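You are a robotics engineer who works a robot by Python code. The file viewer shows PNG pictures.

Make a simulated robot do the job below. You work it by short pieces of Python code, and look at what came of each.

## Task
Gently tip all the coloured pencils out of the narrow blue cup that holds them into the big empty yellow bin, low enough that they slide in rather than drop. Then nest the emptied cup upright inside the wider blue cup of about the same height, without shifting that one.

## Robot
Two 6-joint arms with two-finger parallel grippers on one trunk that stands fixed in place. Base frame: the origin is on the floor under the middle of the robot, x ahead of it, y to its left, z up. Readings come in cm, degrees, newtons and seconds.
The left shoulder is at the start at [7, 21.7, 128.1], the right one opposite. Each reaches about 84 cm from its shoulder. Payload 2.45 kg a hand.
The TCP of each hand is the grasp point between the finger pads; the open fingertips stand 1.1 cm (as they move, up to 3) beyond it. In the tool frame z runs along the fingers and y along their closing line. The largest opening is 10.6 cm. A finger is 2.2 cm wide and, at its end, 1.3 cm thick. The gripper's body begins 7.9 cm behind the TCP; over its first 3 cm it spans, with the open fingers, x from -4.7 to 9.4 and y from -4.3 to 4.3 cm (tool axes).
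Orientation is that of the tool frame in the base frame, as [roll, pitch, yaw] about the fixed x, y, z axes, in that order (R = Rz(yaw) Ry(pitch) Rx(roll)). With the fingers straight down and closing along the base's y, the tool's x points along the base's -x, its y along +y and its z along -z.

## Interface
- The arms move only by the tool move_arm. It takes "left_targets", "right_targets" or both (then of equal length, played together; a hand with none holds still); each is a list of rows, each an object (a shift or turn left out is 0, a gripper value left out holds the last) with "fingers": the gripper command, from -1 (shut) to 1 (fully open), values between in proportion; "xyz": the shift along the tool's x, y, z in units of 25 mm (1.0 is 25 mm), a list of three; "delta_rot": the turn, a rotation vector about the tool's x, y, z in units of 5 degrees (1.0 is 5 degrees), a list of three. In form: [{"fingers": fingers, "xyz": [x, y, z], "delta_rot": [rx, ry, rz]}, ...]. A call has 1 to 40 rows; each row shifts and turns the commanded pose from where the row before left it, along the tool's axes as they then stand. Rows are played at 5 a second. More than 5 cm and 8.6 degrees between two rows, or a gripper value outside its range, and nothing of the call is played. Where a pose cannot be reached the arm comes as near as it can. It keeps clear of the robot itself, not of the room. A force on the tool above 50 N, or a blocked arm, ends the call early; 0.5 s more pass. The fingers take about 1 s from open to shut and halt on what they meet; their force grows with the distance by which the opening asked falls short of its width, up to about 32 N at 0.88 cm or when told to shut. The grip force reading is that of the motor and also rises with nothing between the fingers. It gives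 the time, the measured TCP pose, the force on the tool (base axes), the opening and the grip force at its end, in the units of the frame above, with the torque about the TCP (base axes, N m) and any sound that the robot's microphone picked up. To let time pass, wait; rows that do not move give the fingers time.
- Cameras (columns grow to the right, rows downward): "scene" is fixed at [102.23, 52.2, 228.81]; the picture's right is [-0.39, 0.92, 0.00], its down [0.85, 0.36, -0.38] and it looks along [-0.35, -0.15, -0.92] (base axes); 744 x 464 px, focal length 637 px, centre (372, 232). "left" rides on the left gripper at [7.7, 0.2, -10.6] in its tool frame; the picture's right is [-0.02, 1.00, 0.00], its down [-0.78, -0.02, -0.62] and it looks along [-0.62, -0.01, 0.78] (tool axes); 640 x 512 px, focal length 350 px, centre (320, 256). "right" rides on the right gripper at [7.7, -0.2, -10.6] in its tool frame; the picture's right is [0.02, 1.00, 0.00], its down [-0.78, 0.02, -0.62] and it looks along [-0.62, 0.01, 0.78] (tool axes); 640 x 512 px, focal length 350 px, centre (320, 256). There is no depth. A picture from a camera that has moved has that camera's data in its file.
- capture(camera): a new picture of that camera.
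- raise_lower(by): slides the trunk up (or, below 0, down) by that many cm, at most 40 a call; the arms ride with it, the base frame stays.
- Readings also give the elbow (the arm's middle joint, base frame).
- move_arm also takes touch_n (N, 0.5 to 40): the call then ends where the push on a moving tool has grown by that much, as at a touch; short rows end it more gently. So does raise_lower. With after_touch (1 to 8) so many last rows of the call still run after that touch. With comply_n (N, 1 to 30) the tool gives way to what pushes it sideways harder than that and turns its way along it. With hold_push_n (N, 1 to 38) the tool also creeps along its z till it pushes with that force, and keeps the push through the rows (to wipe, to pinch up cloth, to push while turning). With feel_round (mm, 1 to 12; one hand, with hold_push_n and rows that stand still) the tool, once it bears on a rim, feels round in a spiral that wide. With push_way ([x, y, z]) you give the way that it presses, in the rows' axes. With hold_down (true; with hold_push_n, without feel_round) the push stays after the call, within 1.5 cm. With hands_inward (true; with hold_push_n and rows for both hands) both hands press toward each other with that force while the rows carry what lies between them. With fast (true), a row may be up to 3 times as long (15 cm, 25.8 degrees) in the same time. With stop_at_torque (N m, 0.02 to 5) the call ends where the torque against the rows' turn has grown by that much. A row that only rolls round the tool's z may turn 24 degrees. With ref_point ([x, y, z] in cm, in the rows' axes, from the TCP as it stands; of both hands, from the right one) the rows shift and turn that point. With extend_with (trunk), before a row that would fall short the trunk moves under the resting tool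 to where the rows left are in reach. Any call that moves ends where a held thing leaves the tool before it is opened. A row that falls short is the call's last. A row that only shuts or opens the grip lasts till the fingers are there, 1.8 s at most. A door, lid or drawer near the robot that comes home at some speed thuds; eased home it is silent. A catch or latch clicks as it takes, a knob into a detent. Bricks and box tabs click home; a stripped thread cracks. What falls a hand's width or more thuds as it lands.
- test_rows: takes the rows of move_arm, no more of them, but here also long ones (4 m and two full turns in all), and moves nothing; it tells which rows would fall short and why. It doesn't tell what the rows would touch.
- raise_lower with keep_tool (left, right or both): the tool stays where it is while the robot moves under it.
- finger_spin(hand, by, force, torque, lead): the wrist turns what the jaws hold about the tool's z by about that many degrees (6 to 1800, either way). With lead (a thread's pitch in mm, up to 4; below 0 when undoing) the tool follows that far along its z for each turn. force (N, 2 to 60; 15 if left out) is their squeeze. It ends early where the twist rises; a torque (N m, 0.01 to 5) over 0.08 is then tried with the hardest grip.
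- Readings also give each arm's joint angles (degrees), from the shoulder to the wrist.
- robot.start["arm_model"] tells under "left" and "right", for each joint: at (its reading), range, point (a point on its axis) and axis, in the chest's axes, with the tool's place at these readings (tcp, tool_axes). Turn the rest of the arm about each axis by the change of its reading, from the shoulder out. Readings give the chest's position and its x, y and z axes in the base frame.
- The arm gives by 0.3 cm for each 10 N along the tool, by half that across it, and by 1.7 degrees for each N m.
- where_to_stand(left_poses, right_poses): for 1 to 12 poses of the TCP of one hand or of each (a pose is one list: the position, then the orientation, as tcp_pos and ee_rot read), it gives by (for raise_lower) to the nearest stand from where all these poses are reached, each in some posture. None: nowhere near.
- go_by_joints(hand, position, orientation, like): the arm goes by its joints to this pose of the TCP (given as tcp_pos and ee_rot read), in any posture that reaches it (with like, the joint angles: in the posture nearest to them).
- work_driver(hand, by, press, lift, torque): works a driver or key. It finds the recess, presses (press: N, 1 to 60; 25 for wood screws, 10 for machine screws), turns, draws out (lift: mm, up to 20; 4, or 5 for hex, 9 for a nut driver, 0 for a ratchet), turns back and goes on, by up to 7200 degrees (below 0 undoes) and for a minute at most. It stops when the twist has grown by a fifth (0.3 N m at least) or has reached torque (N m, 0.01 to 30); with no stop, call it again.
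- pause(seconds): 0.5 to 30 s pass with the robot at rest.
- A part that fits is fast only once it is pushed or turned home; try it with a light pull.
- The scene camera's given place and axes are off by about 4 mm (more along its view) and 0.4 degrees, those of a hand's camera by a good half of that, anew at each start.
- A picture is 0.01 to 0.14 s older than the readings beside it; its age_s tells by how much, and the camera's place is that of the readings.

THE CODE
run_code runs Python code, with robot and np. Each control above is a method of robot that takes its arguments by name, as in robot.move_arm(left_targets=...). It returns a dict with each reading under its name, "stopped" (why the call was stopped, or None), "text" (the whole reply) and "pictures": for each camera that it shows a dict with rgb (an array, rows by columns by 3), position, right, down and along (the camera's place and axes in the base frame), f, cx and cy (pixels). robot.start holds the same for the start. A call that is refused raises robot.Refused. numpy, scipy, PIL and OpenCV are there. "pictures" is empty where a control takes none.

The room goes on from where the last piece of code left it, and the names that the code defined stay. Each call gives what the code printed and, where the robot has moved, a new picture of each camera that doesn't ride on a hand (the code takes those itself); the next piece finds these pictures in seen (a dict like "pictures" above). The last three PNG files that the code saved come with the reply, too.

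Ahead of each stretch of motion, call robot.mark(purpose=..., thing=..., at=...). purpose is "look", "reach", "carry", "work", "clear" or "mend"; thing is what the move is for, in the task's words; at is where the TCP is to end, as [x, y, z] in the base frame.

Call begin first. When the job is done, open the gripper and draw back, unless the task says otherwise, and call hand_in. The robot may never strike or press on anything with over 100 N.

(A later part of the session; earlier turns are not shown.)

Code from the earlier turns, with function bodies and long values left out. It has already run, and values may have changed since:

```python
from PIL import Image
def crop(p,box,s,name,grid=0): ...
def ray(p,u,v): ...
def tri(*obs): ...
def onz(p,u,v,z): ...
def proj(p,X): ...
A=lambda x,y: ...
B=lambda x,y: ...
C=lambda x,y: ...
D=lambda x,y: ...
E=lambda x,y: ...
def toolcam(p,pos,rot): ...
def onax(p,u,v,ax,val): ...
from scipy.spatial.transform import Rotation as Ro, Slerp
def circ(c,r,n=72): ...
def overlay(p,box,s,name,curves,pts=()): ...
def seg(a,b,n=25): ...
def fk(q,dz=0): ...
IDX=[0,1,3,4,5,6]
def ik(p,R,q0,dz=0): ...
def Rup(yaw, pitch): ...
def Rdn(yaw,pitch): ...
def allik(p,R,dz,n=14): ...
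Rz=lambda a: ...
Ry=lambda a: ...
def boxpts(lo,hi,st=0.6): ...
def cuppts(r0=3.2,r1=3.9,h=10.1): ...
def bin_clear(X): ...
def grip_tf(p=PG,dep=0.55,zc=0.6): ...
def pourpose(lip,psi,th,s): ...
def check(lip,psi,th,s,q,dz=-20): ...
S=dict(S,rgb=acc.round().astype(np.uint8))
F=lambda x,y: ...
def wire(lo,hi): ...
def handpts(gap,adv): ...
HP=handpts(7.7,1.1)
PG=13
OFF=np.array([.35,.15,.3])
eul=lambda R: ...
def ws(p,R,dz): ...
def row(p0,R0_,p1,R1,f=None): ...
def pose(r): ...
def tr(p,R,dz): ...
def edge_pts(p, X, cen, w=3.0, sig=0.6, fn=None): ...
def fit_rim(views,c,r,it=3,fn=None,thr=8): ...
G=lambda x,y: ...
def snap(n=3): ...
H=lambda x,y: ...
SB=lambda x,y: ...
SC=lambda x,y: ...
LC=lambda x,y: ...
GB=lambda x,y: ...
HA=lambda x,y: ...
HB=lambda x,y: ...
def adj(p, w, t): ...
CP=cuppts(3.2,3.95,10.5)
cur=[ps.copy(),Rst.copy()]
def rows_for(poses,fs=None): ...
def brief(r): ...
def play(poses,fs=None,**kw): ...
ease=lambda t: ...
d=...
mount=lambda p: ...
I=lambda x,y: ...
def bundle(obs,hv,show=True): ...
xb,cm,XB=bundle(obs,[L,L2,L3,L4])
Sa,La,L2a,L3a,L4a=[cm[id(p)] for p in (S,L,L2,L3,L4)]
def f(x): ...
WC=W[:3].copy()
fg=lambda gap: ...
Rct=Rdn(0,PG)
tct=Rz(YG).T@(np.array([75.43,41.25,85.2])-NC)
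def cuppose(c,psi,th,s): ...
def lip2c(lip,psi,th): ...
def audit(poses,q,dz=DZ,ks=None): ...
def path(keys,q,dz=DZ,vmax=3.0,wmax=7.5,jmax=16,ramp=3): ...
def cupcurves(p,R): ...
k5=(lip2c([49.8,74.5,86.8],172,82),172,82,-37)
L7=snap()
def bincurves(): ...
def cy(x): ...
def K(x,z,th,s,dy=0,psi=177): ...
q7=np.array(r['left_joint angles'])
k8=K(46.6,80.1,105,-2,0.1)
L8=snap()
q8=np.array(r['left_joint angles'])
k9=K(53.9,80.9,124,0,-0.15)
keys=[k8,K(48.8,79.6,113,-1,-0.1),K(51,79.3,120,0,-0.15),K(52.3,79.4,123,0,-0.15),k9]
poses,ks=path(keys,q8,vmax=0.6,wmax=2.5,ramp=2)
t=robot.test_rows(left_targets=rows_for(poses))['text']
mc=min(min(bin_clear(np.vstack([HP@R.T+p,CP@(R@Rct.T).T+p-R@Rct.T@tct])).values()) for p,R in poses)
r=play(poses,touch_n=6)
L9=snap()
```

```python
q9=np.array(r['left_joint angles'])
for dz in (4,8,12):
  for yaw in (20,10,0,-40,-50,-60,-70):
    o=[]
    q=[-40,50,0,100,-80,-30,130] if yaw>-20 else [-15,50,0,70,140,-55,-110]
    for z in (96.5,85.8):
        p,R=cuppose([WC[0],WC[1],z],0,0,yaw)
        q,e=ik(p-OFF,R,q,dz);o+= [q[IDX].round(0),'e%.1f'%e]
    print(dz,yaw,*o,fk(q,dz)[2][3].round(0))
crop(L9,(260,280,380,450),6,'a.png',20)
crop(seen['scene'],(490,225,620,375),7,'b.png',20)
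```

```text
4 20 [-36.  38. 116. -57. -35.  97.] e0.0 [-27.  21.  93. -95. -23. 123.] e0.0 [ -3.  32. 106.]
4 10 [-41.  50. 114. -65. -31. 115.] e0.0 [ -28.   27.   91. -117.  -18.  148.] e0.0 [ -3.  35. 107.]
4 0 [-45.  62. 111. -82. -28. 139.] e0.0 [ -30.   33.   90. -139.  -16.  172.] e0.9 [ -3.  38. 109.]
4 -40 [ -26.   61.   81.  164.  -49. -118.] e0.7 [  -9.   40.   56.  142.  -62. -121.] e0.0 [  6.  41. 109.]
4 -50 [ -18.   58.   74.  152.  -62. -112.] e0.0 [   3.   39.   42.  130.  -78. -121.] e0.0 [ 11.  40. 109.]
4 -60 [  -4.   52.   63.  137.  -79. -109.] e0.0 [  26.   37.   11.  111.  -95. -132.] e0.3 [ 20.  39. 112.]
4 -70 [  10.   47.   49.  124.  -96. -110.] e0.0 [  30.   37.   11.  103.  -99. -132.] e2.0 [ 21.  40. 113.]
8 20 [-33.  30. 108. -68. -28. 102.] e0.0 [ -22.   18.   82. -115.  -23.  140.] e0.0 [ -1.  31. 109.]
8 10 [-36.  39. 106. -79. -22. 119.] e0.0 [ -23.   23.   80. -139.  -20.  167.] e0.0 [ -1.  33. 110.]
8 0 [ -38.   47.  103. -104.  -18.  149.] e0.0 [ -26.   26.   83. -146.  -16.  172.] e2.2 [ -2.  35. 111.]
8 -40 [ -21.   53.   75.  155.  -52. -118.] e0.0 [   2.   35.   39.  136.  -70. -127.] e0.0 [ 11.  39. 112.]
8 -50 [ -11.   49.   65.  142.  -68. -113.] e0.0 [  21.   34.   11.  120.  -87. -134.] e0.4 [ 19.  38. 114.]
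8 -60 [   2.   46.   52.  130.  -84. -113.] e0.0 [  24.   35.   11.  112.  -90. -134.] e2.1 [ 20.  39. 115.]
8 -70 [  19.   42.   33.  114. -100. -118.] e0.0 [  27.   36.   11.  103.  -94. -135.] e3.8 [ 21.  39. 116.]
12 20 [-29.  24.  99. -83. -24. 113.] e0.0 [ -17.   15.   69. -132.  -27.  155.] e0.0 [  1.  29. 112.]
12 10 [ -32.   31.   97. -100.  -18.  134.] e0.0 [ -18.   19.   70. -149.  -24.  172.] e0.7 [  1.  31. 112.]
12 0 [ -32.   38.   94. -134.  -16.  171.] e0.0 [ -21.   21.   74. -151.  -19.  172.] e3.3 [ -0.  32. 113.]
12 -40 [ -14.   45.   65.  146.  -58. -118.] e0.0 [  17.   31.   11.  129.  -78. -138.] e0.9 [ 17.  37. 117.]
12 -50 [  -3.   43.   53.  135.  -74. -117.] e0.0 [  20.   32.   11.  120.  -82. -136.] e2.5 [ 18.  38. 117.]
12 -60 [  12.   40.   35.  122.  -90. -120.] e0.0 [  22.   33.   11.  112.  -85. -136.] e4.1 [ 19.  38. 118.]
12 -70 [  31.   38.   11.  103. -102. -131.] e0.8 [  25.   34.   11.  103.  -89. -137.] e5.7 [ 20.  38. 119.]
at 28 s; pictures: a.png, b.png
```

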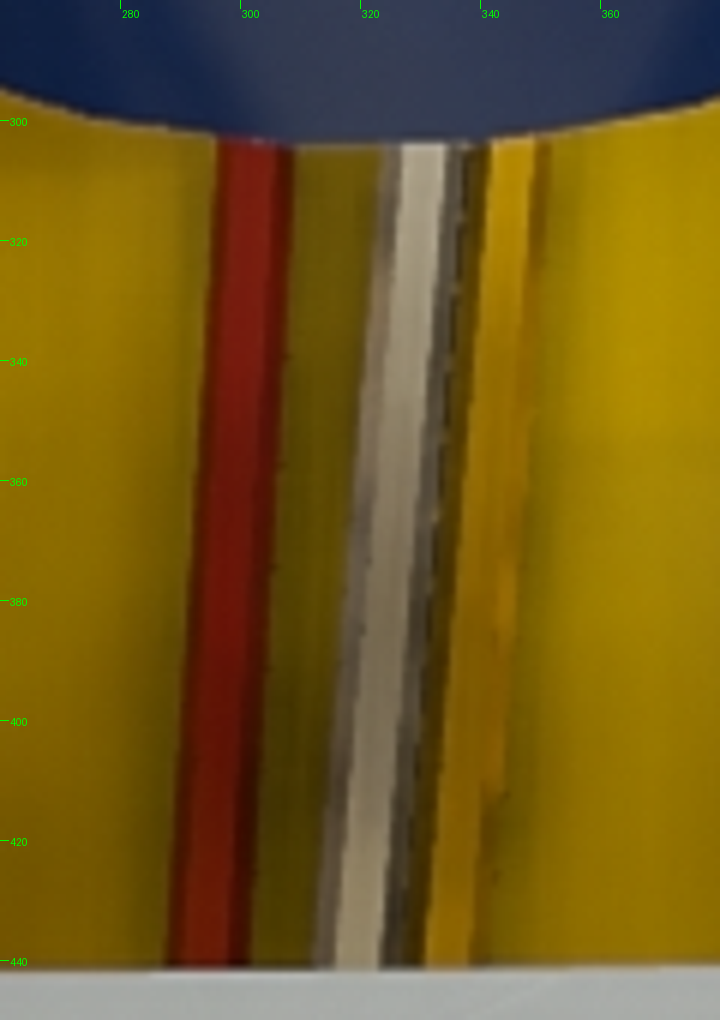

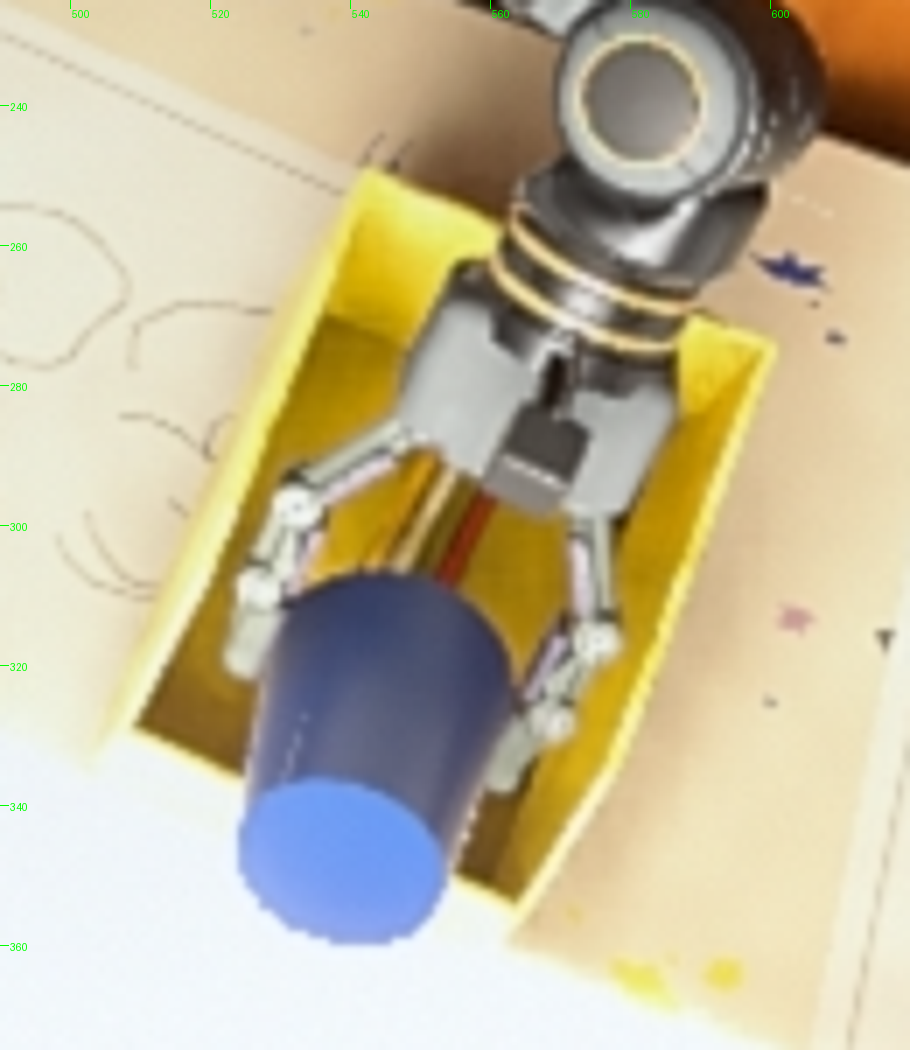

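```python
YN=-48
pn,Rn=cuppose([WC[0],WC[1],86.0],0,0,YN)
robot.mark(purpose='carry',thing='emptied narrow blue cup, into the wider blue cup',at=pn.tolist())
r=robot.raise_lower(by=20);brief(r);DZ2=4
cur[0]=cur[0]+[0,0,20];print(pose(r)[0]-cur[0]);r10=r
L10=snap()
overlay(mount(L10),(0,0,640,512),2,'a.png',bincurves())
q10=np.array(r['left_joint angles'])
pa,Ra=cur[0].copy(),cur[1].copy()
ph,_=cuppose([WC[0],WC[1],96.0],0,0,YN)
def back(t):
    P1=pa+[1,-8,-2];P2=ph+[1.5,12,3.5]
    p=(1-t)**3*pa+3*t*(1-t)**2*P1+3*t*t*(1-t)*P2+t**3*ph
    u=min(1,t/0.85);u=1-(1-u)**1.6
    return p,Rdn(-3+(YN+3)*t,43+(PG-43)*u)@Rz(-180*(1-u))
print(np.degrees(Ro.from_matrix(back(0)[1].T@Ra).magnitude()))
def resample(fn,vmax=2.8,wmax=8.2,ramp=3):
    tt=np.linspace(0,1,300);Pd=[fn(t) for t in tt]
    sl=np.r_[0,np.cumsum([max(np.linalg.norm(a[0]-b[0])/vmax,np.degrees(Ro.from_matrix(a[1].T@b[1]).magnitude())/wmax) for a,b in zip(Pd,Pd[1:])])]
    n=int(np.ceil(sl[-1]))+ramp
    w=np.minimum(1,np.minimum(np.arange(1,n+1),np.arange(n,0,-1))/(ramp+1))
    return [fn(t) for t in np.interp(np.cumsum(w)/w.sum()*sl[-1],sl,tt)]
poses=resample(back)
audit(poses,q10,DZ2)
for p,R in poses[10::2]:
    Rc=R@Rct.T;X=np.vstack([HP@R.T+p,CP@Rc.T+p-Rc@tct]);print(X[X[:,1].argmin()],end=' ')
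print(robot.test_rows(left_targets=rows_for(poses))['text'])
```

```text
t 30.5 stopped None {'left_tcp_pos': [51.68, 73.41, 104.6], 'left_ee_rot': [179.8, -46.9, -3.0], 'left_wrist_force': [0.8, -0.1, -0.8], 'left_moment': [0.01, 0.04, -0.03], 'left_finger_gap': 7.7, 'left_finger_force': 31.1, 'left_joint angles': [29.2, 64.4, 0.0, 34.1, 92.8, -61.2, 116.8], 'left_elbow': [15.84, 48.35, 122.43]} chest [0.39, 0.33, 132.58]
[]
[ 0.   -0.08 -0.13]
1.6847314305837573e-14
0 [ 51.7  73.4 104.7]  [ 30.  64.  33.  93. -61. 114.] e0.0 [14.6 20.3 19.6 25.5] wide 30.0
1 [ 51.7  73.1 104.6]  [ 28.  64.  34.  95. -61. 110.] e0.0 [14.5 20.1 19.6 25.5] wide 29.6
2 [ 51.8  72.7 104.5]  [ 26.  65.  36.  98. -60. 104.] e0.0 [14.2 19.8 19.5 25.4] wide 29.1
3 [ 51.8  72.2 104.4]  [ 23.  65.  38. 102. -59.  96.] e0.0 [13.6 19.1 19.4 25.2] wide 28.5
4 [ 51.8  71.6 104.2]  [ 20.  66.  39. 106. -58.  88.] e0.0 [13.  18.3 19.2 25. ] wide 28.0
5 [ 51.8  71.  104.1]  [ 17.  66.  41. 109. -57.  79.] e0.0 [12.5 17.5 19.  24.5] wide 27.5
6 [ 51.8  70.4 103.9]  [ 15.  67.  42. 113. -56.  70.] e0.0 [11.9 16.8 18.8 23.9] wide 26.8
7 [ 51.7  69.7 103.8]  [ 12.  67.  44. 117. -55.  61.] e0.0 [11.4 16.2 18.3 23.4] wide 26.2
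8 [ 51.7  69.1 103.6]  [  9.  68.  45. 121. -54.  52.] e0.0 [11.  15.6 17.9 23. ] wide 25.4
9 [ 51.6  68.4 103.4]  [  7.  68.  46. 125. -53.  42.] e0.0 [10.6 15.2 17.5 22.6] wide 23.8
10 [ 51.5  67.6 103.2]  [  4.  69.  48. 129. -53.  33.] e0.0 [10.3 14.8 17.2 22.3] wide 22.2
11 [ 51.4  66.9 103. ]  [  2.  69.  49. 133. -52.  23.] e0.0 [10.  14.5 16.9 22. ] wide 20.7
12 [ 51.3  66.1 102.8]  [ -0.  69.  50. 137. -51.  14.] e0.0 [ 9.8 14.2 16.6 21.8] wide 19.2
13 [ 51.1  65.2 102.6]  [ -3.  69.  51. 141. -51.   4.] e0.0 [ 9.6 13.8 16.4 21.6] wide 17.8
14 [ 50.9  64.4 102.3]  [ -5.  70.  53. 145. -51.  -6.] e0.0 [ 9.3 13.5 16.3 21.3] wide 16.6
15 [ 50.8  63.5 102.1]  [ -7.  70.  54. 148. -51. -16.] e0.0 [ 9.  13.2 16.1 20.4] wide 15.5
16 [ 50.5  62.5 101.8]  [ -9.  70.  55. 151. -51. -26.] e0.0 [ 8.8 12.9 16.  19.2] wide 14.4
17 [ 50.3  61.5 101.6]  [-11.  70.  56. 155. -51. -36.] e0.0 [ 8.7 12.8 15.9 18.1] wide 13.5
18 [ 50.   60.4 101.3]  [-12.  70.  57. 157. -52. -46.] e0.0 [ 8.7 12.8 15.9 17.1] wide 12.6
19 [ 49.8  59.3 101. ]  [-14.  69.  59. 160. -52. -55.] e0.0 [ 8.7 12.2 16.  16.1] wide 11.6
20 [ 49.5  58.1 100.6]  [-15.  69.  60. 162. -53. -65.] e0.0 [ 8.8 11.2 16.2 15.3] wide 10.5
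21 [ 49.1  56.8 100.3]  [-16.  69.  61. 164. -53. -74.] e0.0 [ 8.4 10.2 16.6 14.5] wide 9.4
22 [48.7 55.3 99.9]  [-17.  68.  62. 164. -55. -83.] e0.1 [ 7.6  9.3 16.5 13.9] wide 8.1
23 [48.3 53.7 99.4]  [-17.  66.  63. 164. -56. -91.] e0.2 [ 6.9  8.6 16.6 13.3] wide 6.8
24 [47.9 51.9 98.9]  [ -18.   65.   65.  164.  -57. -100.] e0.2 [ 6.4  8.2 16.9 12.9] wide 5.5
25 [47.3 49.7 98.3]  [ -19.   64.   67.  164.  -58. -108.] e0.1 [ 6.   8.2 17.7 12.5] wide 4.1
26 [46.8 47.2 97.6]  [ -20.   63.   70.  163.  -58. -115.] e0.0 [ 6.4  9.  19.2 12. ] wide 3.1
27 [46.2 44.6 96.8]  [ -20.   61.   72.  160.  -59. -115.] e0.0 [ 7.6 10.5 21.3 11.3] wide 2.3
28 [45.9 42.7 96.3]  [ -20.   60.   74.  157.  -59. -115.] e0.0 [ 8.9 11.8 22.7 10.7] wide 1.8
29 [45.7 41.4 95.9]  [ -20.   58.   74.  155.  -59. -114.] e0.0 [ 9.8 12.3 23.2 10.3] wide 1.4
30 [45.6 40.8 95.7]  [ -19.   58.   75.  153.  -60. -114.] e0.0 [10.2 12.3 23.4 10.1] wide 1.2
[ 51.48  56.96 102.71] [ 53.74  55.86 100.11] [ 51.61  53.67 102.61] [49.65 51.98 99.96] [48.52 50.69 96.95] [47.34 49.64 94.28] [47.16 48.55 91.62] [46.66 46.32 98.36] [45.26 41.64 98.19] [43.87 37.34 96.84] [43.38 35.5  96.28] left hand would fall short: row 24, 26 (row 24: joint 4 at its end (1 is at the shoulder); short by 1.7 cm and 8.0 degrees; another posture of the arm reaches the last pose; with extend_with the robot looks for a place from which the rows are in reach)
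at 30 s; pictures: scene, a.png
```

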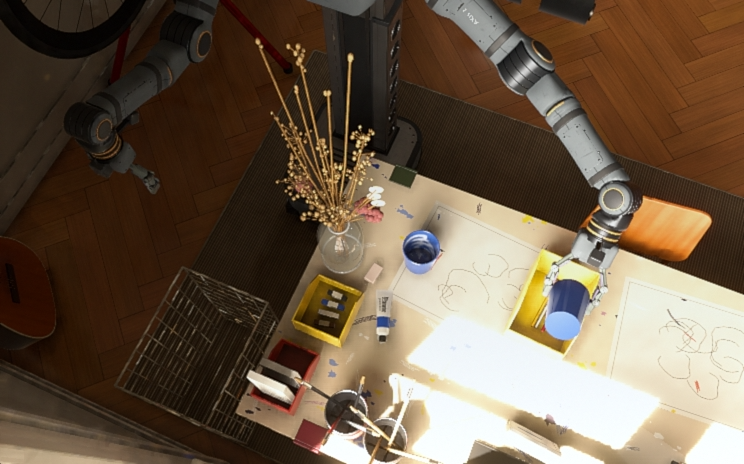

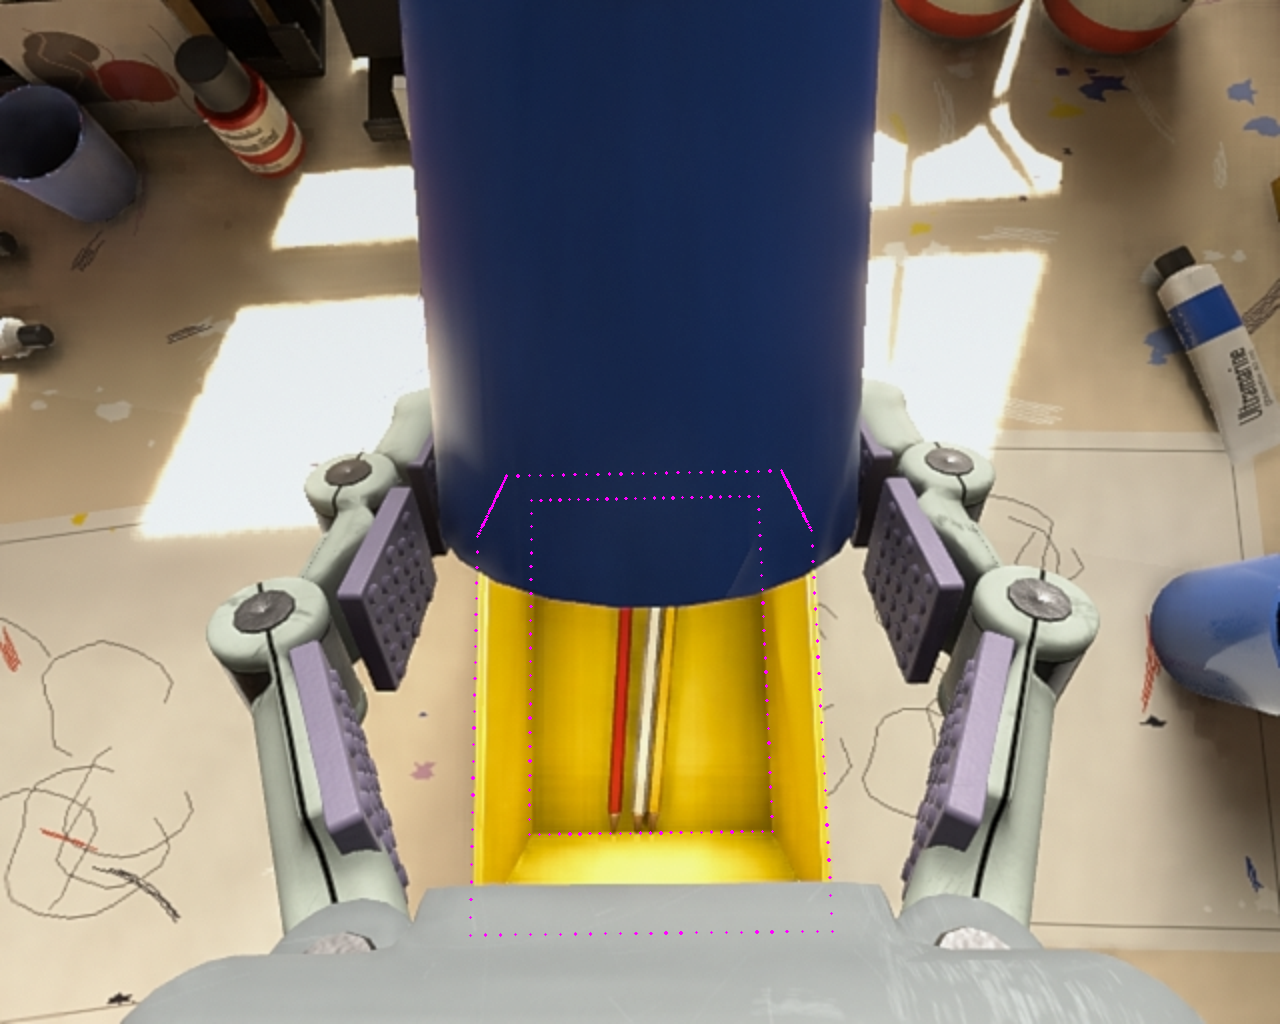

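```python
L10a=mount(L10)
c3=tri((La,623,263),(L10a,17,66.5));print('third rim',c3)
z3=c3[0][2];print([round(float(np.linalg.norm(onz(L10a,u/2,v/2,z3)-c3[0])),2) for u,v in [(84,130),(30,86),(35,180)]])
print('check',onz(L10a,1153/2,721/2,74.91),XB['t_black'],onz(L10a,920/2,229/2,74.91),XB['t_y2'],'wide base edge',onz(L10a,1151/2,622/2,74.91),WC)
def back(t):
    P1=pa+[2,-8,-3];P2=ph+[4,12,2]
    p=(1-t)**3*pa+3*t*(1-t)**2*P1+3*t*t*(1-t)*P2+t**3*ph
    u=min(1,t/0.85);u=1-(1-u)**1.5
    v=min(1,t/0.95);v=1-(1-v)**1.15
    return p,Rdn(-3+(YN+3)*t,43+(PG-43)*v)@Rz(-180*(1-u))
poses=resample(back)
audit(poses,q10,DZ2)
print(robot.test_rows(left_targets=rows_for(poses))['text'])
```

```text
third rim (array([ 79.51, 107.37,  81.05]), [0.02, 0.02])
[2.93, 3.13, 2.99]
check [41.29 44.77 74.91] [41.19 44.77 74.92] [73.   54.31 74.91] [72.97 54.33 74.91] wide base edge [46.95 43.89 74.91] [45.99 40.37 84.27]
0 [ 51.7  73.4 104.7]  [ 30.  64.  33.  92. -61. 114.] e0.0 [14.6 20.3 19.6 25.5] wide 29.9
1 [ 51.8  73.1 104.6]  [ 29.  64.  34.  94. -61. 110.] e0.0 [14.4 20.1 19.5 25.4] wide 29.5
2 [ 51.9  72.7 104.4]  [ 27.  64.  35.  96. -61. 104.] e0.0 [14.  19.8 19.4 25.2] wide 29.0
3 [ 52.   72.1 104.2]  [ 25.  65.  37.  99. -60.  96.] e0.0 [13.4 19.  19.1 25. ] wide 28.3
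4 [ 52.   71.5 104. ]  [ 23.  65.  38. 102. -59.  88.] e0.0 [12.8 18.2 18.9 24.7] wide 27.8
5 [ 52.1  70.8 103.8]  [ 21.  65.  39. 105. -58.  80.] e0.0 [12.1 17.5 18.6 24.1] wide 27.2
6 [ 52.2  70.2 103.5]  [ 18.  65.  41. 107. -58.  72.] e0.0 [11.6 16.8 18.3 23.5] wide 26.5
7 [ 52.2  69.5 103.3]  [ 16.  66.  42. 110. -57.  63.] e0.0 [11.  16.1 17.8 23. ] wide 25.8
8 [ 52.2  68.8 103. ]  [ 14.  66.  44. 113. -56.  54.] e0.0 [10.5 15.6 17.3 22.5] wide 24.8
9 [ 52.2  68.  102.8]  [ 12.  66.  45. 116. -56.  46.] e0.0 [10.  15.1 16.9 22. ] wide 23.1
10 [ 52.2  67.3 102.5]  [ 10.  66.  46. 119. -55.  37.] e0.0 [ 9.6 14.8 16.5 21.6] wide 21.4
11 [ 52.1  66.5 102.3]  [  8.  66.  48. 122. -54.  28.] e0.0 [ 9.3 14.5 16.1 21.3] wide 19.8
12 [ 52.1  65.6 102. ]  [  5.  67.  49. 125. -54.  19.] e0.0 [ 9.  14.3 15.8 21. ] wide 18.3
13 [ 52.   64.8 101.7]  [  3.  67.  50. 128. -53.  10.] e0.0 [ 8.8 13.9 15.5 20.8] wide 16.9
14 [ 51.9  63.9 101.4]  [  1.  67.  52. 131. -53.   1.] e0.0 [ 8.4 13.5 15.3 20.4] wide 15.7
15 [ 51.7  62.9 101.1]  [ -1.  67.  53. 134. -53.  -9.] e0.0 [ 8.1 13.3 15.1 19.3] wide 14.5
16 [ 51.6  61.9 100.8]  [ -2.  67.  54. 137. -52. -18.] e0.0 [ 7.8 13.1 15.  18.1] wide 13.5
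17 [ 51.4  60.9 100.5]  [ -4.  67.  56. 140. -52. -27.] e0.0 [ 7.7 13.  14.8 17. ] wide 12.5
18 [ 51.2  59.8 100.2]  [ -6.  67.  57. 143. -52. -37.] e0.0 [ 7.6 13.  14.8 16. ] wide 11.6
19 [50.9 58.7 99.9]  [ -8.  67.  58. 145. -52. -46.] e0.0 [ 7.8 12.4 14.9 15. ] wide 10.5
20 [50.6 57.5 99.5]  [ -9.  67.  60. 148. -52. -56.] e0.0 [ 7.9 11.4 15.1 14.2] wide 9.4
21 [50.3 56.2 99.2]  [-11.  66.  61. 150. -53. -65.] e0.0 [ 8.2 10.5 15.6 13.4] wide 8.2
22 [50.  54.8 98.8]  [-12.  66.  62. 152. -53. -75.] e0.0 [ 7.7  9.7 16.  12.8] wide 7.0
23 [49.6 53.2 98.4]  [-14.  65.  64. 154. -54. -84.] e0.0 [ 7.1  9.  16.1 12.3] wide 5.8
24 [49.1 51.5 98. ]  [-15.  64.  65. 155. -55. -93.] e0.0 [ 6.6  8.5 16.4 11.9] wide 4.6
25 [48.5 49.6 97.5]  [ -16.   63.   67.  156.  -56. -102.] e0.0 [ 6.2  8.3 17.1 11.5] wide 3.3
26 [47.7 47.1 96.9]  [ -17.   62.   69.  156.  -57. -110.] e0.0 [ 6.3  8.9 18.6 11.2] wide 2.3
27 [46.9 44.6 96.4]  [ -18.   60.   71.  156.  -59. -113.] e0.0 [ 7.5 10.4 21.  10.8] wide 1.9
28 [46.3 42.7 96. ]  [ -18.   58.   73.  155.  -60. -114.] e0.0 [ 8.8 11.7 22.3 10.5] wide 1.6
29 [45.9 41.4 95.8]  [ -19.   58.   74.  154.  -60. -114.] e0.0 [ 9.7 12.2 23.  10.3] wide 1.3
30 [45.6 40.8 95.7]  [ -19.   58.   75.  153.  -60. -114.] e0.0 [10.2 12.3 23.4 10.1] wide 1.2
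every row is in reach
at 30 s; pictures: scene
```

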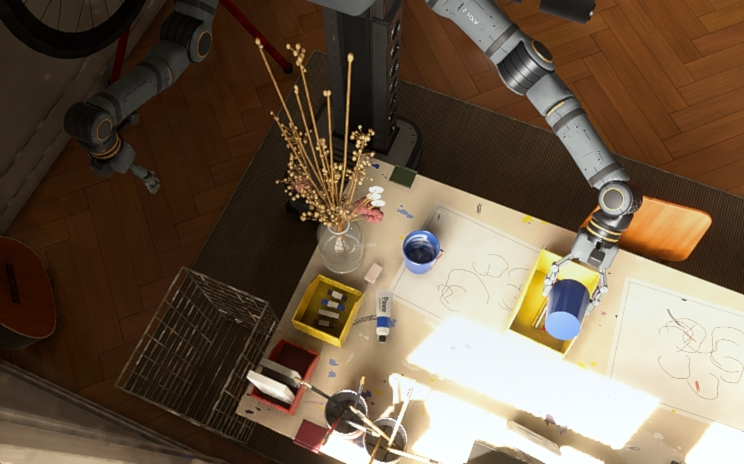

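```python
ph,_=cuppose([WC[0],WC[1],96.4],0,0,YN)
poses=resample(back)
t=robot.test_rows(left_targets=rows_for(poses))['text'];print(len(poses),t);assert 'every row' in t
r=play(poses);r11=r
L11=snap()
overlay(mount(L11),(0,0,640,512),2,'a.png',cupcurves(*pose(r))+[circ(WC,4.52)])
def scene(n=4):
    return dict(Sa,rgb=np.mean([robot.capture(camera='scene')['pictures']['scene']['rgb'] for _ in range(n)],0).round().astype(np.uint8))
S11=scene()
def cup3(p,R):
    Rc=R@Rct.T;c=p-Rc@tct
    return [circ([0,0,0],3.91)@Rc.T+c,circ([0,0,-10.58],3.18)@Rc.T+c]
overlay(S11,(380,185,480,285),10,'b.png',cup3(*cur)+[circ(WC,4.52)])
```

```text
31 every row is in reach
t 37.9 stopped None {'left_tcp_pos': [45.71, 40.71, 96.28], 'left_ee_rot': [-178.6, 77.1, 133.2], 'left_wrist_force': [-0.6, 0.2, -0.5], 'left_moment': [0.03, -0.04, -0.03], 'left_finger_gap': 7.7, 'left_finger_force': 31.2, 'left_joint angles': [-19.9, 58.8, 0.0, 75.7, 154.8, -59.2, -113.5], 'left_elbow': [4.42, 47.05, 116.64]} chest [0.38, 0.29, 132.55]
["left joints allow a turn about the tool's z of: [50.0, -280.0]"]
err [ 0.07 -0.04  0.18] [-0.29  0.16 -0.16]
at 38 s; pictures: scene, a.png, b.png
```

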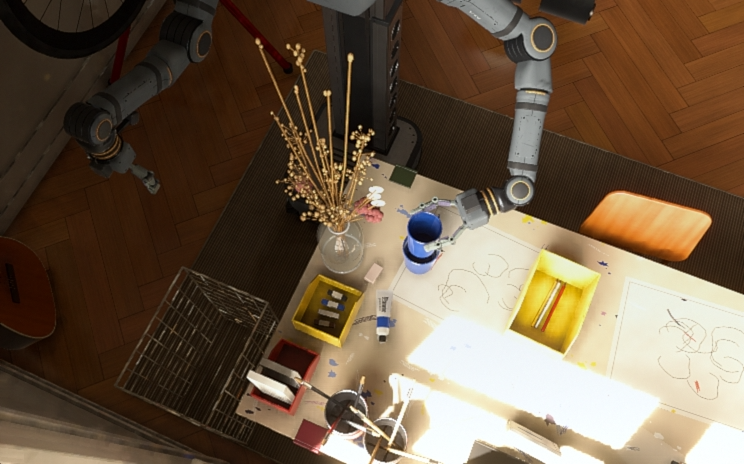

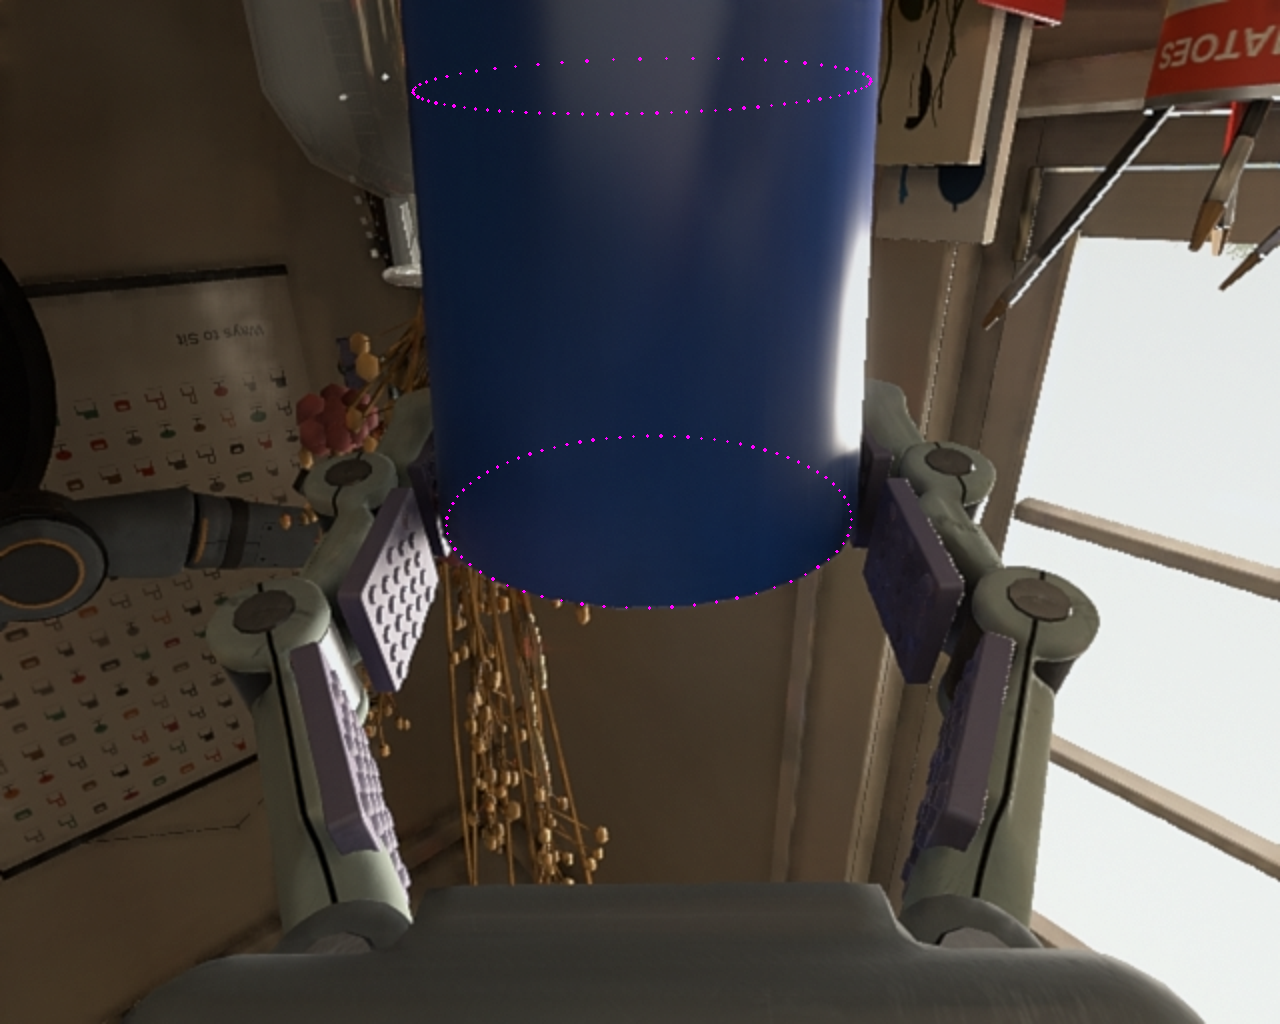

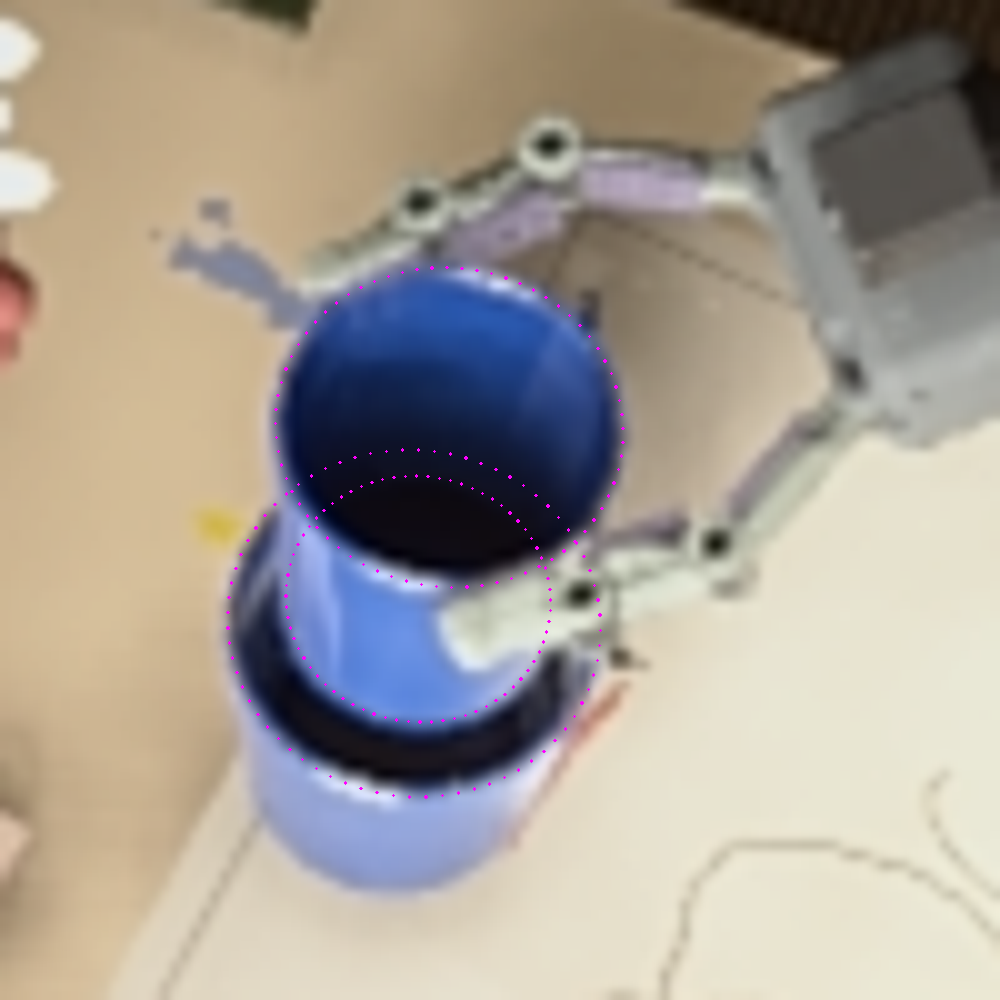

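```python
poses=[cuppose([WC[0],WC[1],96.4+(88.0-96.4)*t],0,0,YN) for t in ease(np.linspace(0,1,11)[1:])]
t=robot.test_rows(left_targets=rows_for(poses))['text'];print(t);assert 'every row' in t
r=play(poses);r12=r
L12=snap();S12=scene()
overlay(mount(L12),(0,0,640,512),2,'a.png',cupcurves(*pose(r))[:1]+[circ(WC,4.52)])
overlay(S12,(380,195,480,295),10,'b.png',cup3(*cur)[:1]+[circ(WC,4.52)])
```

```text
every row is in reach
t 40.5 stopped None {'left_tcp_pos': [45.48, 40.61, 87.84], 'left_ee_rot': [-178.7, 77.0, 133.1], 'left_wrist_force': [0.4, -0.1, -0.2], 'left_moment': [-0.01, 0.0, 0.01], 'left_finger_gap': 7.7, 'left_finger_force': 31.6, 'left_joint angles': [-4.8, 42.7, 0.0, 54.1, 136.8, -71.0, -117.3], 'left_elbow': [8.14, 41.92, 109.85]} chest [0.4, 0.13, 132.48]
["left joints allow a turn about the tool's z of: [50.0, -290.0]"]
err [-0.16 -0.14  0.14] [-0.2   0.22 -0.17]
at 40 s; pictures: scene, a.png, b.png
```

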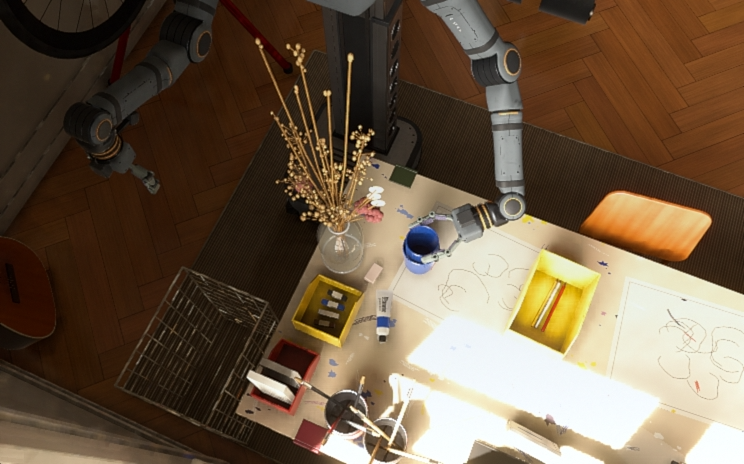

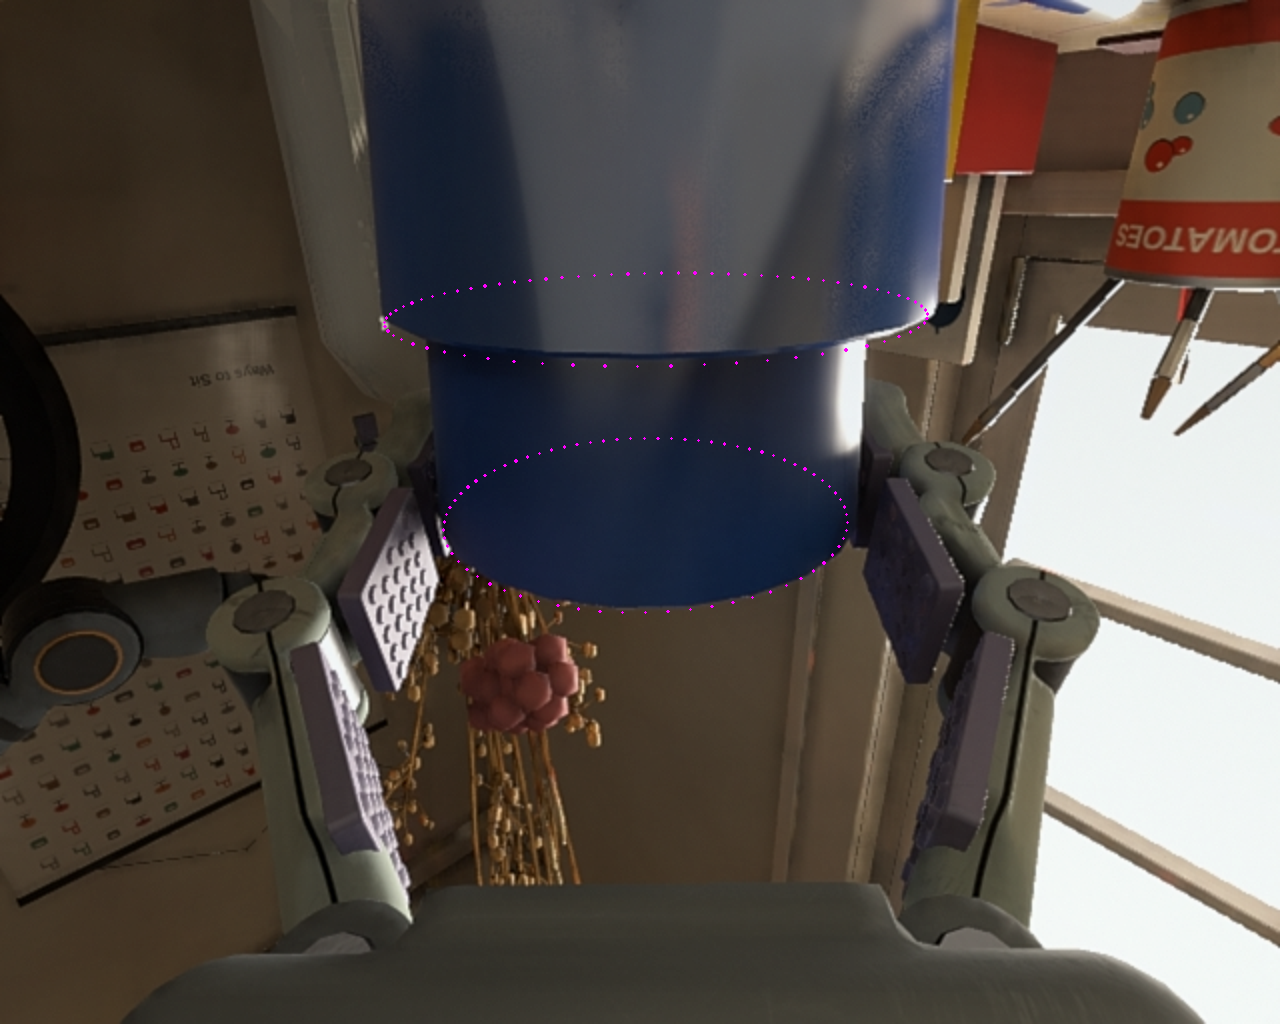

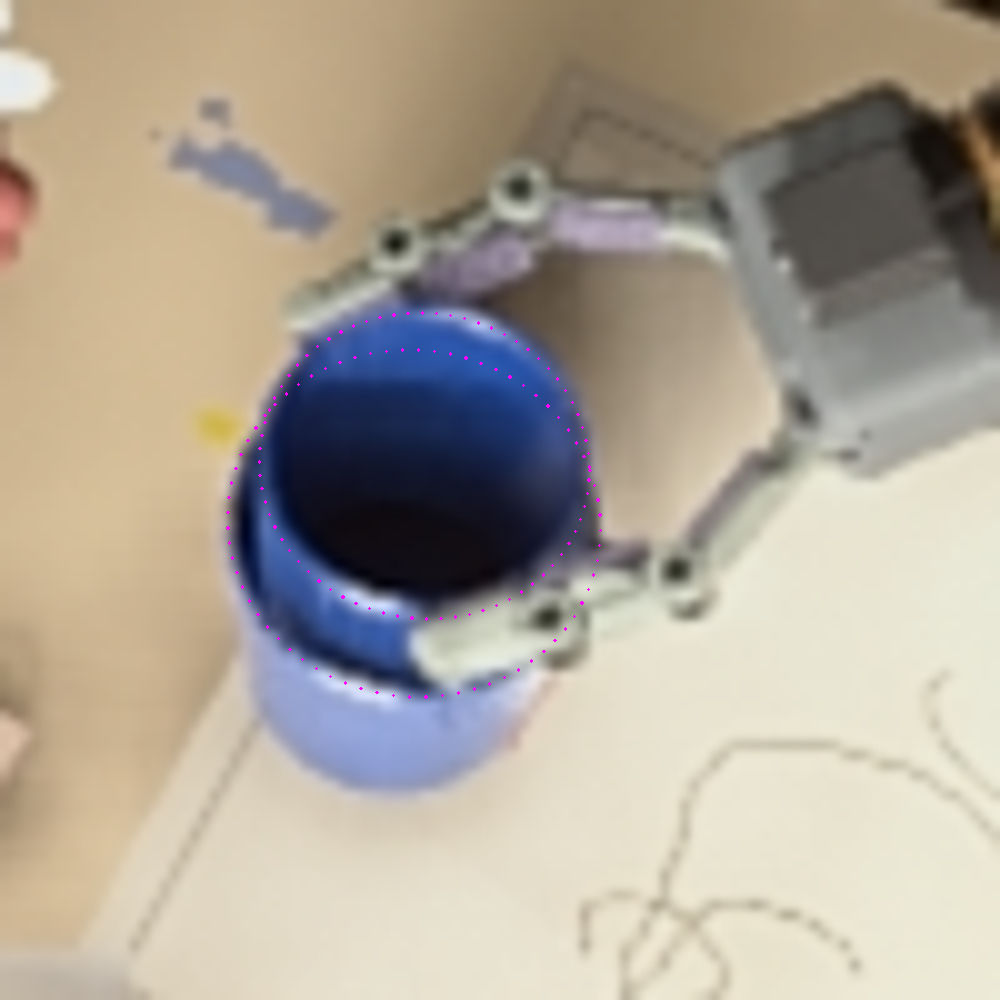

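```python
latn=Rz(YN)[:,1];fwn=Rz(YN)[:,0]
zs=[87.7,87.25,86.85,86.55,86.35,86.2,86.08,85.96,85.85,85.75]
poses=[cuppose(np.array([WC[0],WC[1],z])+latn*min(0.19,0.1*(i+1)),0,0,YN) for i,z in enumerate(zs)]
r=play(poses,touch_n=2.5);r13=r
L13=snap();S13=scene()
overlay(mount(L13),(0,0,640,512),2,'a.png',[circ(WC,4.52)])
overlay(S13,(380,195,480,295),10,'b.png',cup3(*cur)[:1]+[circ(WC,4.52)])
```

```text
t 43.0 stopped stopped in row 10 (left hand): the force on the tool changed by as much as was asked; the commanded pose now lies on the row's line, as far along as the tool got {'left_tcp_pos': [45.77, 40.78, 85.88], 'left_ee_rot': [-178.7, 77.1, 133.2], 'left_wrist_force': [-0.3, -0.1, -0.3], 'left_moment': [0.0, 0.03, 0.01], 'left_finger_gap': 7.7, 'left_finger_force': 31.1, 'left_joint angles': [0.7, 39.7, 0.0, 45.6, 133.0, -74.7, -119.9], 'left_elbow': [10.15, 40.66, 108.98]} chest [0.41, 0.13, 132.47]
["left joints allow a turn about the tool's z of: [50.0, -290.0]", "stopped in row 10 (left hand): the force on the tool changed by as much as was asked; the commanded pose now lies on the row's line, as far along as the tool got"]
err [0. 0. 0.] [0. 0. 0.]
at 43 s; pictures: scene, a.png, b.png
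```

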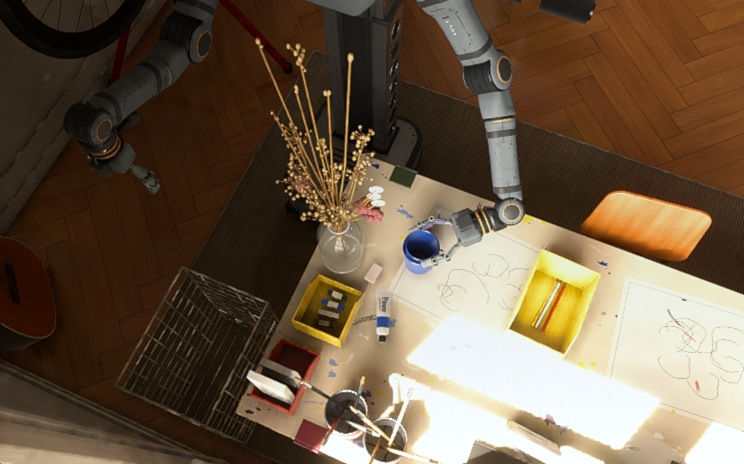

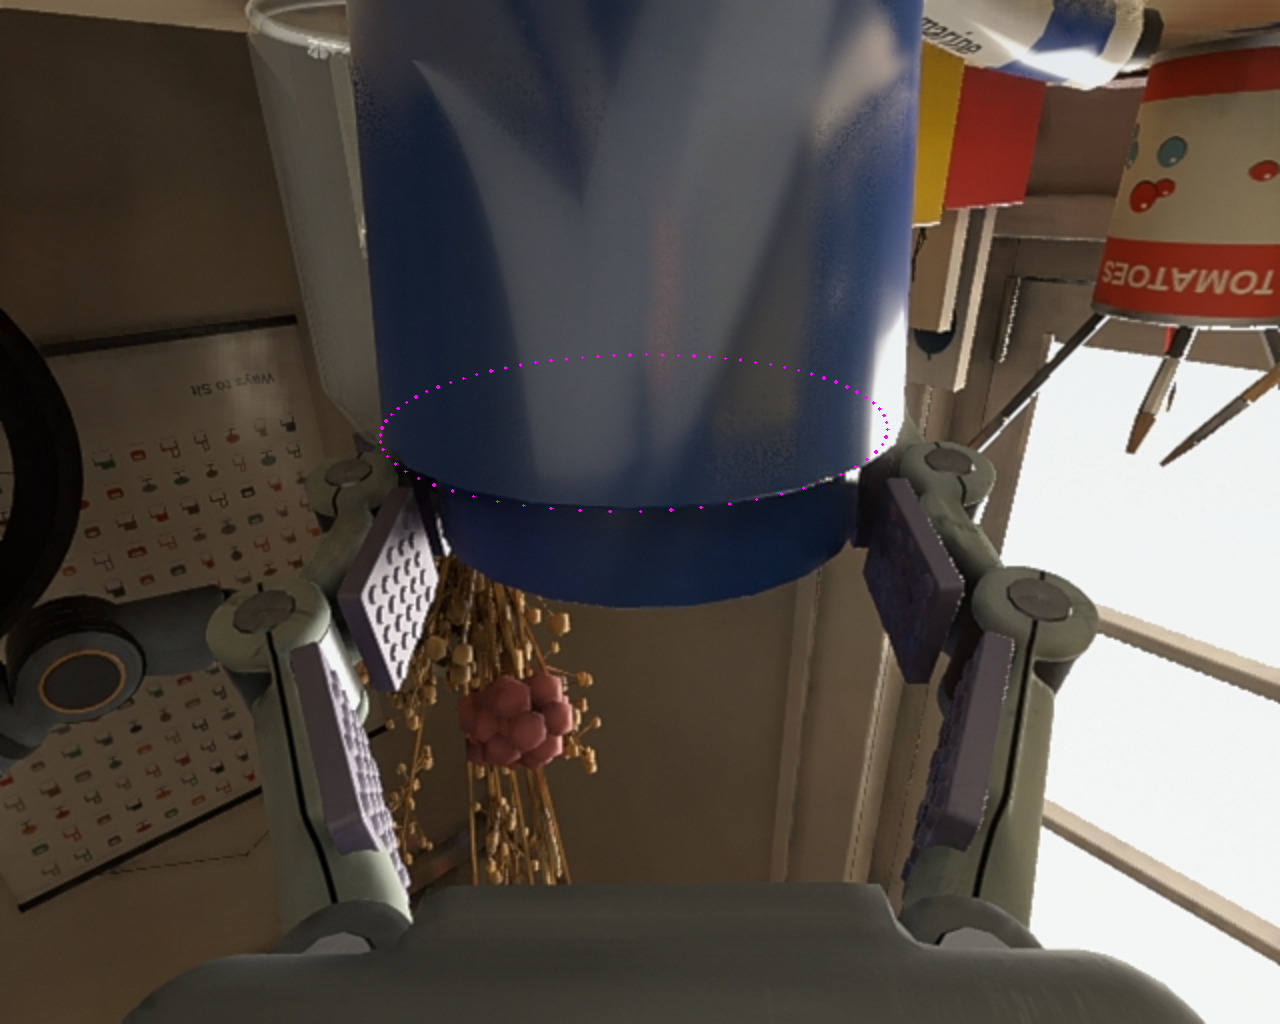

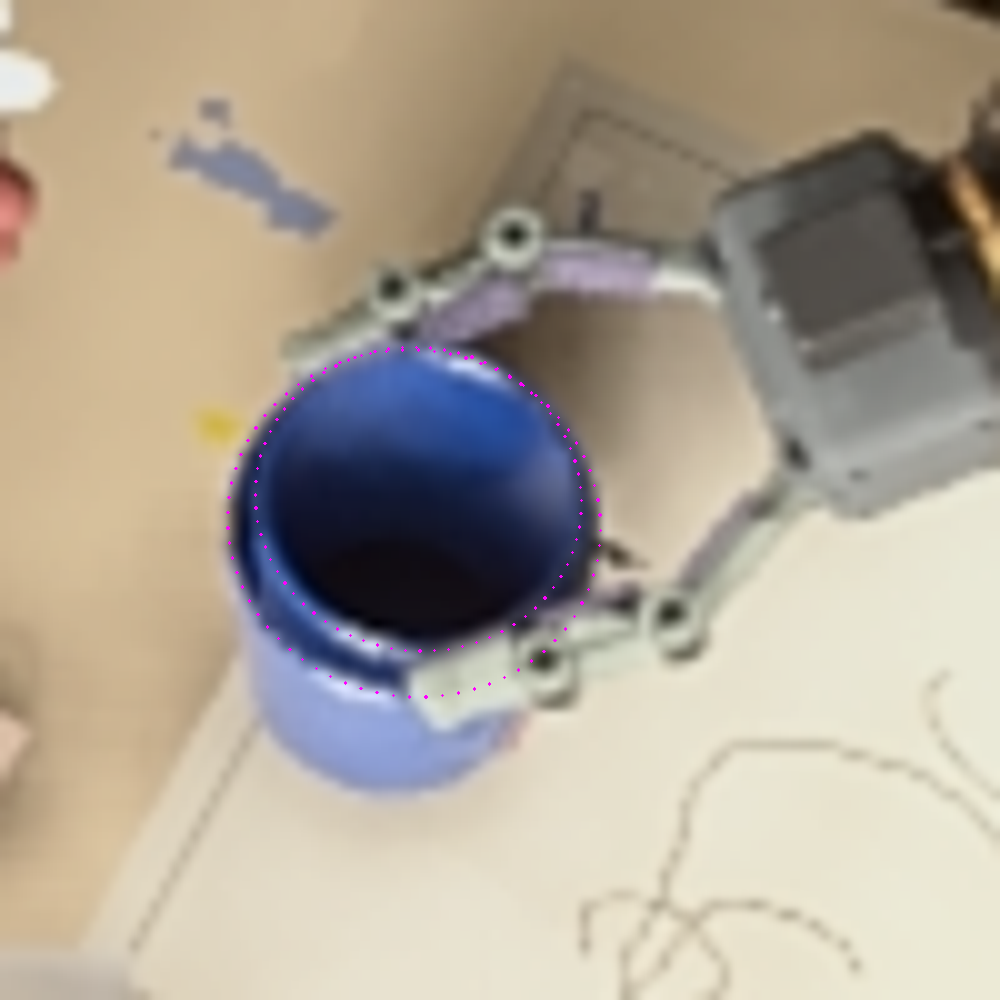

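```python
cur[1]=Rn.copy();pa=cur[0].copy()
pe=pa-fwn*9+[0,0,8.5]
poses=[(pa+[0,0,.08],Rn),(pa+[0,0,.14],Rn),(pa+[0,0,.16],Rn),(pa+[0,0,.18],Rn),(pa+[0,0,.22],Rn)]
fs=[fg(8.0),fg(8.8),fg(9.6),fg(10.2),1]
p0_=poses[-1][0]
for t in ease(np.linspace(0,1,9)[1:]):
    p=(1-t)**2*p0_+2*t*(1-t)*(p0_-fwn*2+[0,0,4])+t*t*pe
    poses.append((p,Rdn(YN,PG+17*t)));fs.append(1)
t=robot.test_rows(left_targets=rows_for(poses,fs))['text'];print(t)
audit(poses[4:],np.array(r['left_joint angles']),DZ2)
assert 'every row' in t
robot.mark(purpose='clear',thing='nested blue cups',at=pe.tolist())
r=play(poses,fs);r14=r
L14=snap();S14=scene()
overlay(mount(L14),(0,0,640,512),2,'a.png',[circ(WC,4.52),circ([WC[0],WC[1],85.9],3.91)])
overlay(S14,(380,195,620,375),6,'b.png',[circ(WC,4.52),circ([WC[0],WC[1],85.9],3.91)]+bincurves()[:6])
d=np.abs(S14['rgb'].astype(int)-S['rgb'].astype(int)).max(2)
Image.fromarray(np.clip(d*4,0,255).astype(np.uint8)).resize((1488,928)).save('c.png')
```

```text
left hand would fall short: row 12, 13 (row 12: joint 4 at its end (1 is at the shoulder); short by 1.0 cm and 1.0 degrees; the last pose is in reach with the trunk moved by 5.0 cm; with extend_with the robot looks for a place from which the rows are in reach)
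0 [45.8 40.8 86.1]  [  -0.   40.   47.  134.  -74. -120.] e0.0 [ 5.   5.6 19.9  0.5] wide 0.0
1 [45.6 40.9 86.4]  [  -2.   41.   50.  134.  -73. -119.] e0.0 [ 5.2  5.9 20.   0.8] wide 0.0
2 [45.3 41.3 87.4]  [  -6.   44.   55.  135.  -70. -116.] e0.0 [ 6.1  6.8 20.2  1.6] wide 0.0
3 [44.6 42.1 88.7]  [ -11.   48.   61.  138.  -66. -114.] e0.0 [ 7.3  8.3 20.6  2.8] wide 0.0
4 [43.6 43.2 90.2]  [ -17.   54.   67.  142.  -62. -112.] e0.0 [ 7.3 10.  21.1  4.2] wide 0.0
5 [42.4 44.5 91.7]  [ -24.   62.   72.  149.  -58. -113.] e0.0 [ 6.6  8.8 21.6  5.6] wide 0.0
6 [41.1 45.9 93. ]  [ -33.   71.   75.  160.  -55. -117.] e0.0 [ 6.9  8.2 21.7  6.9] wide 1.1
7 [40.1 47.  94. ]  [ -36.   75.   75.  164.  -56. -118.] e0.6 [ 7.2  8.4 21.6  7.8] wide 3.0
8 [39.7 47.5 94.4]  [ -36.   76.   74.  164.  -58. -118.] e0.9 [ 7.2  8.5 21.7  8.2] wide 3.8
Traceback (most recent call last):
  File "code33", line 12, in <module>
    assert 'every row' in t
           ^^^^^^^^^^^^^^^^
AssertionError
at 43 s; pictures: scene
```

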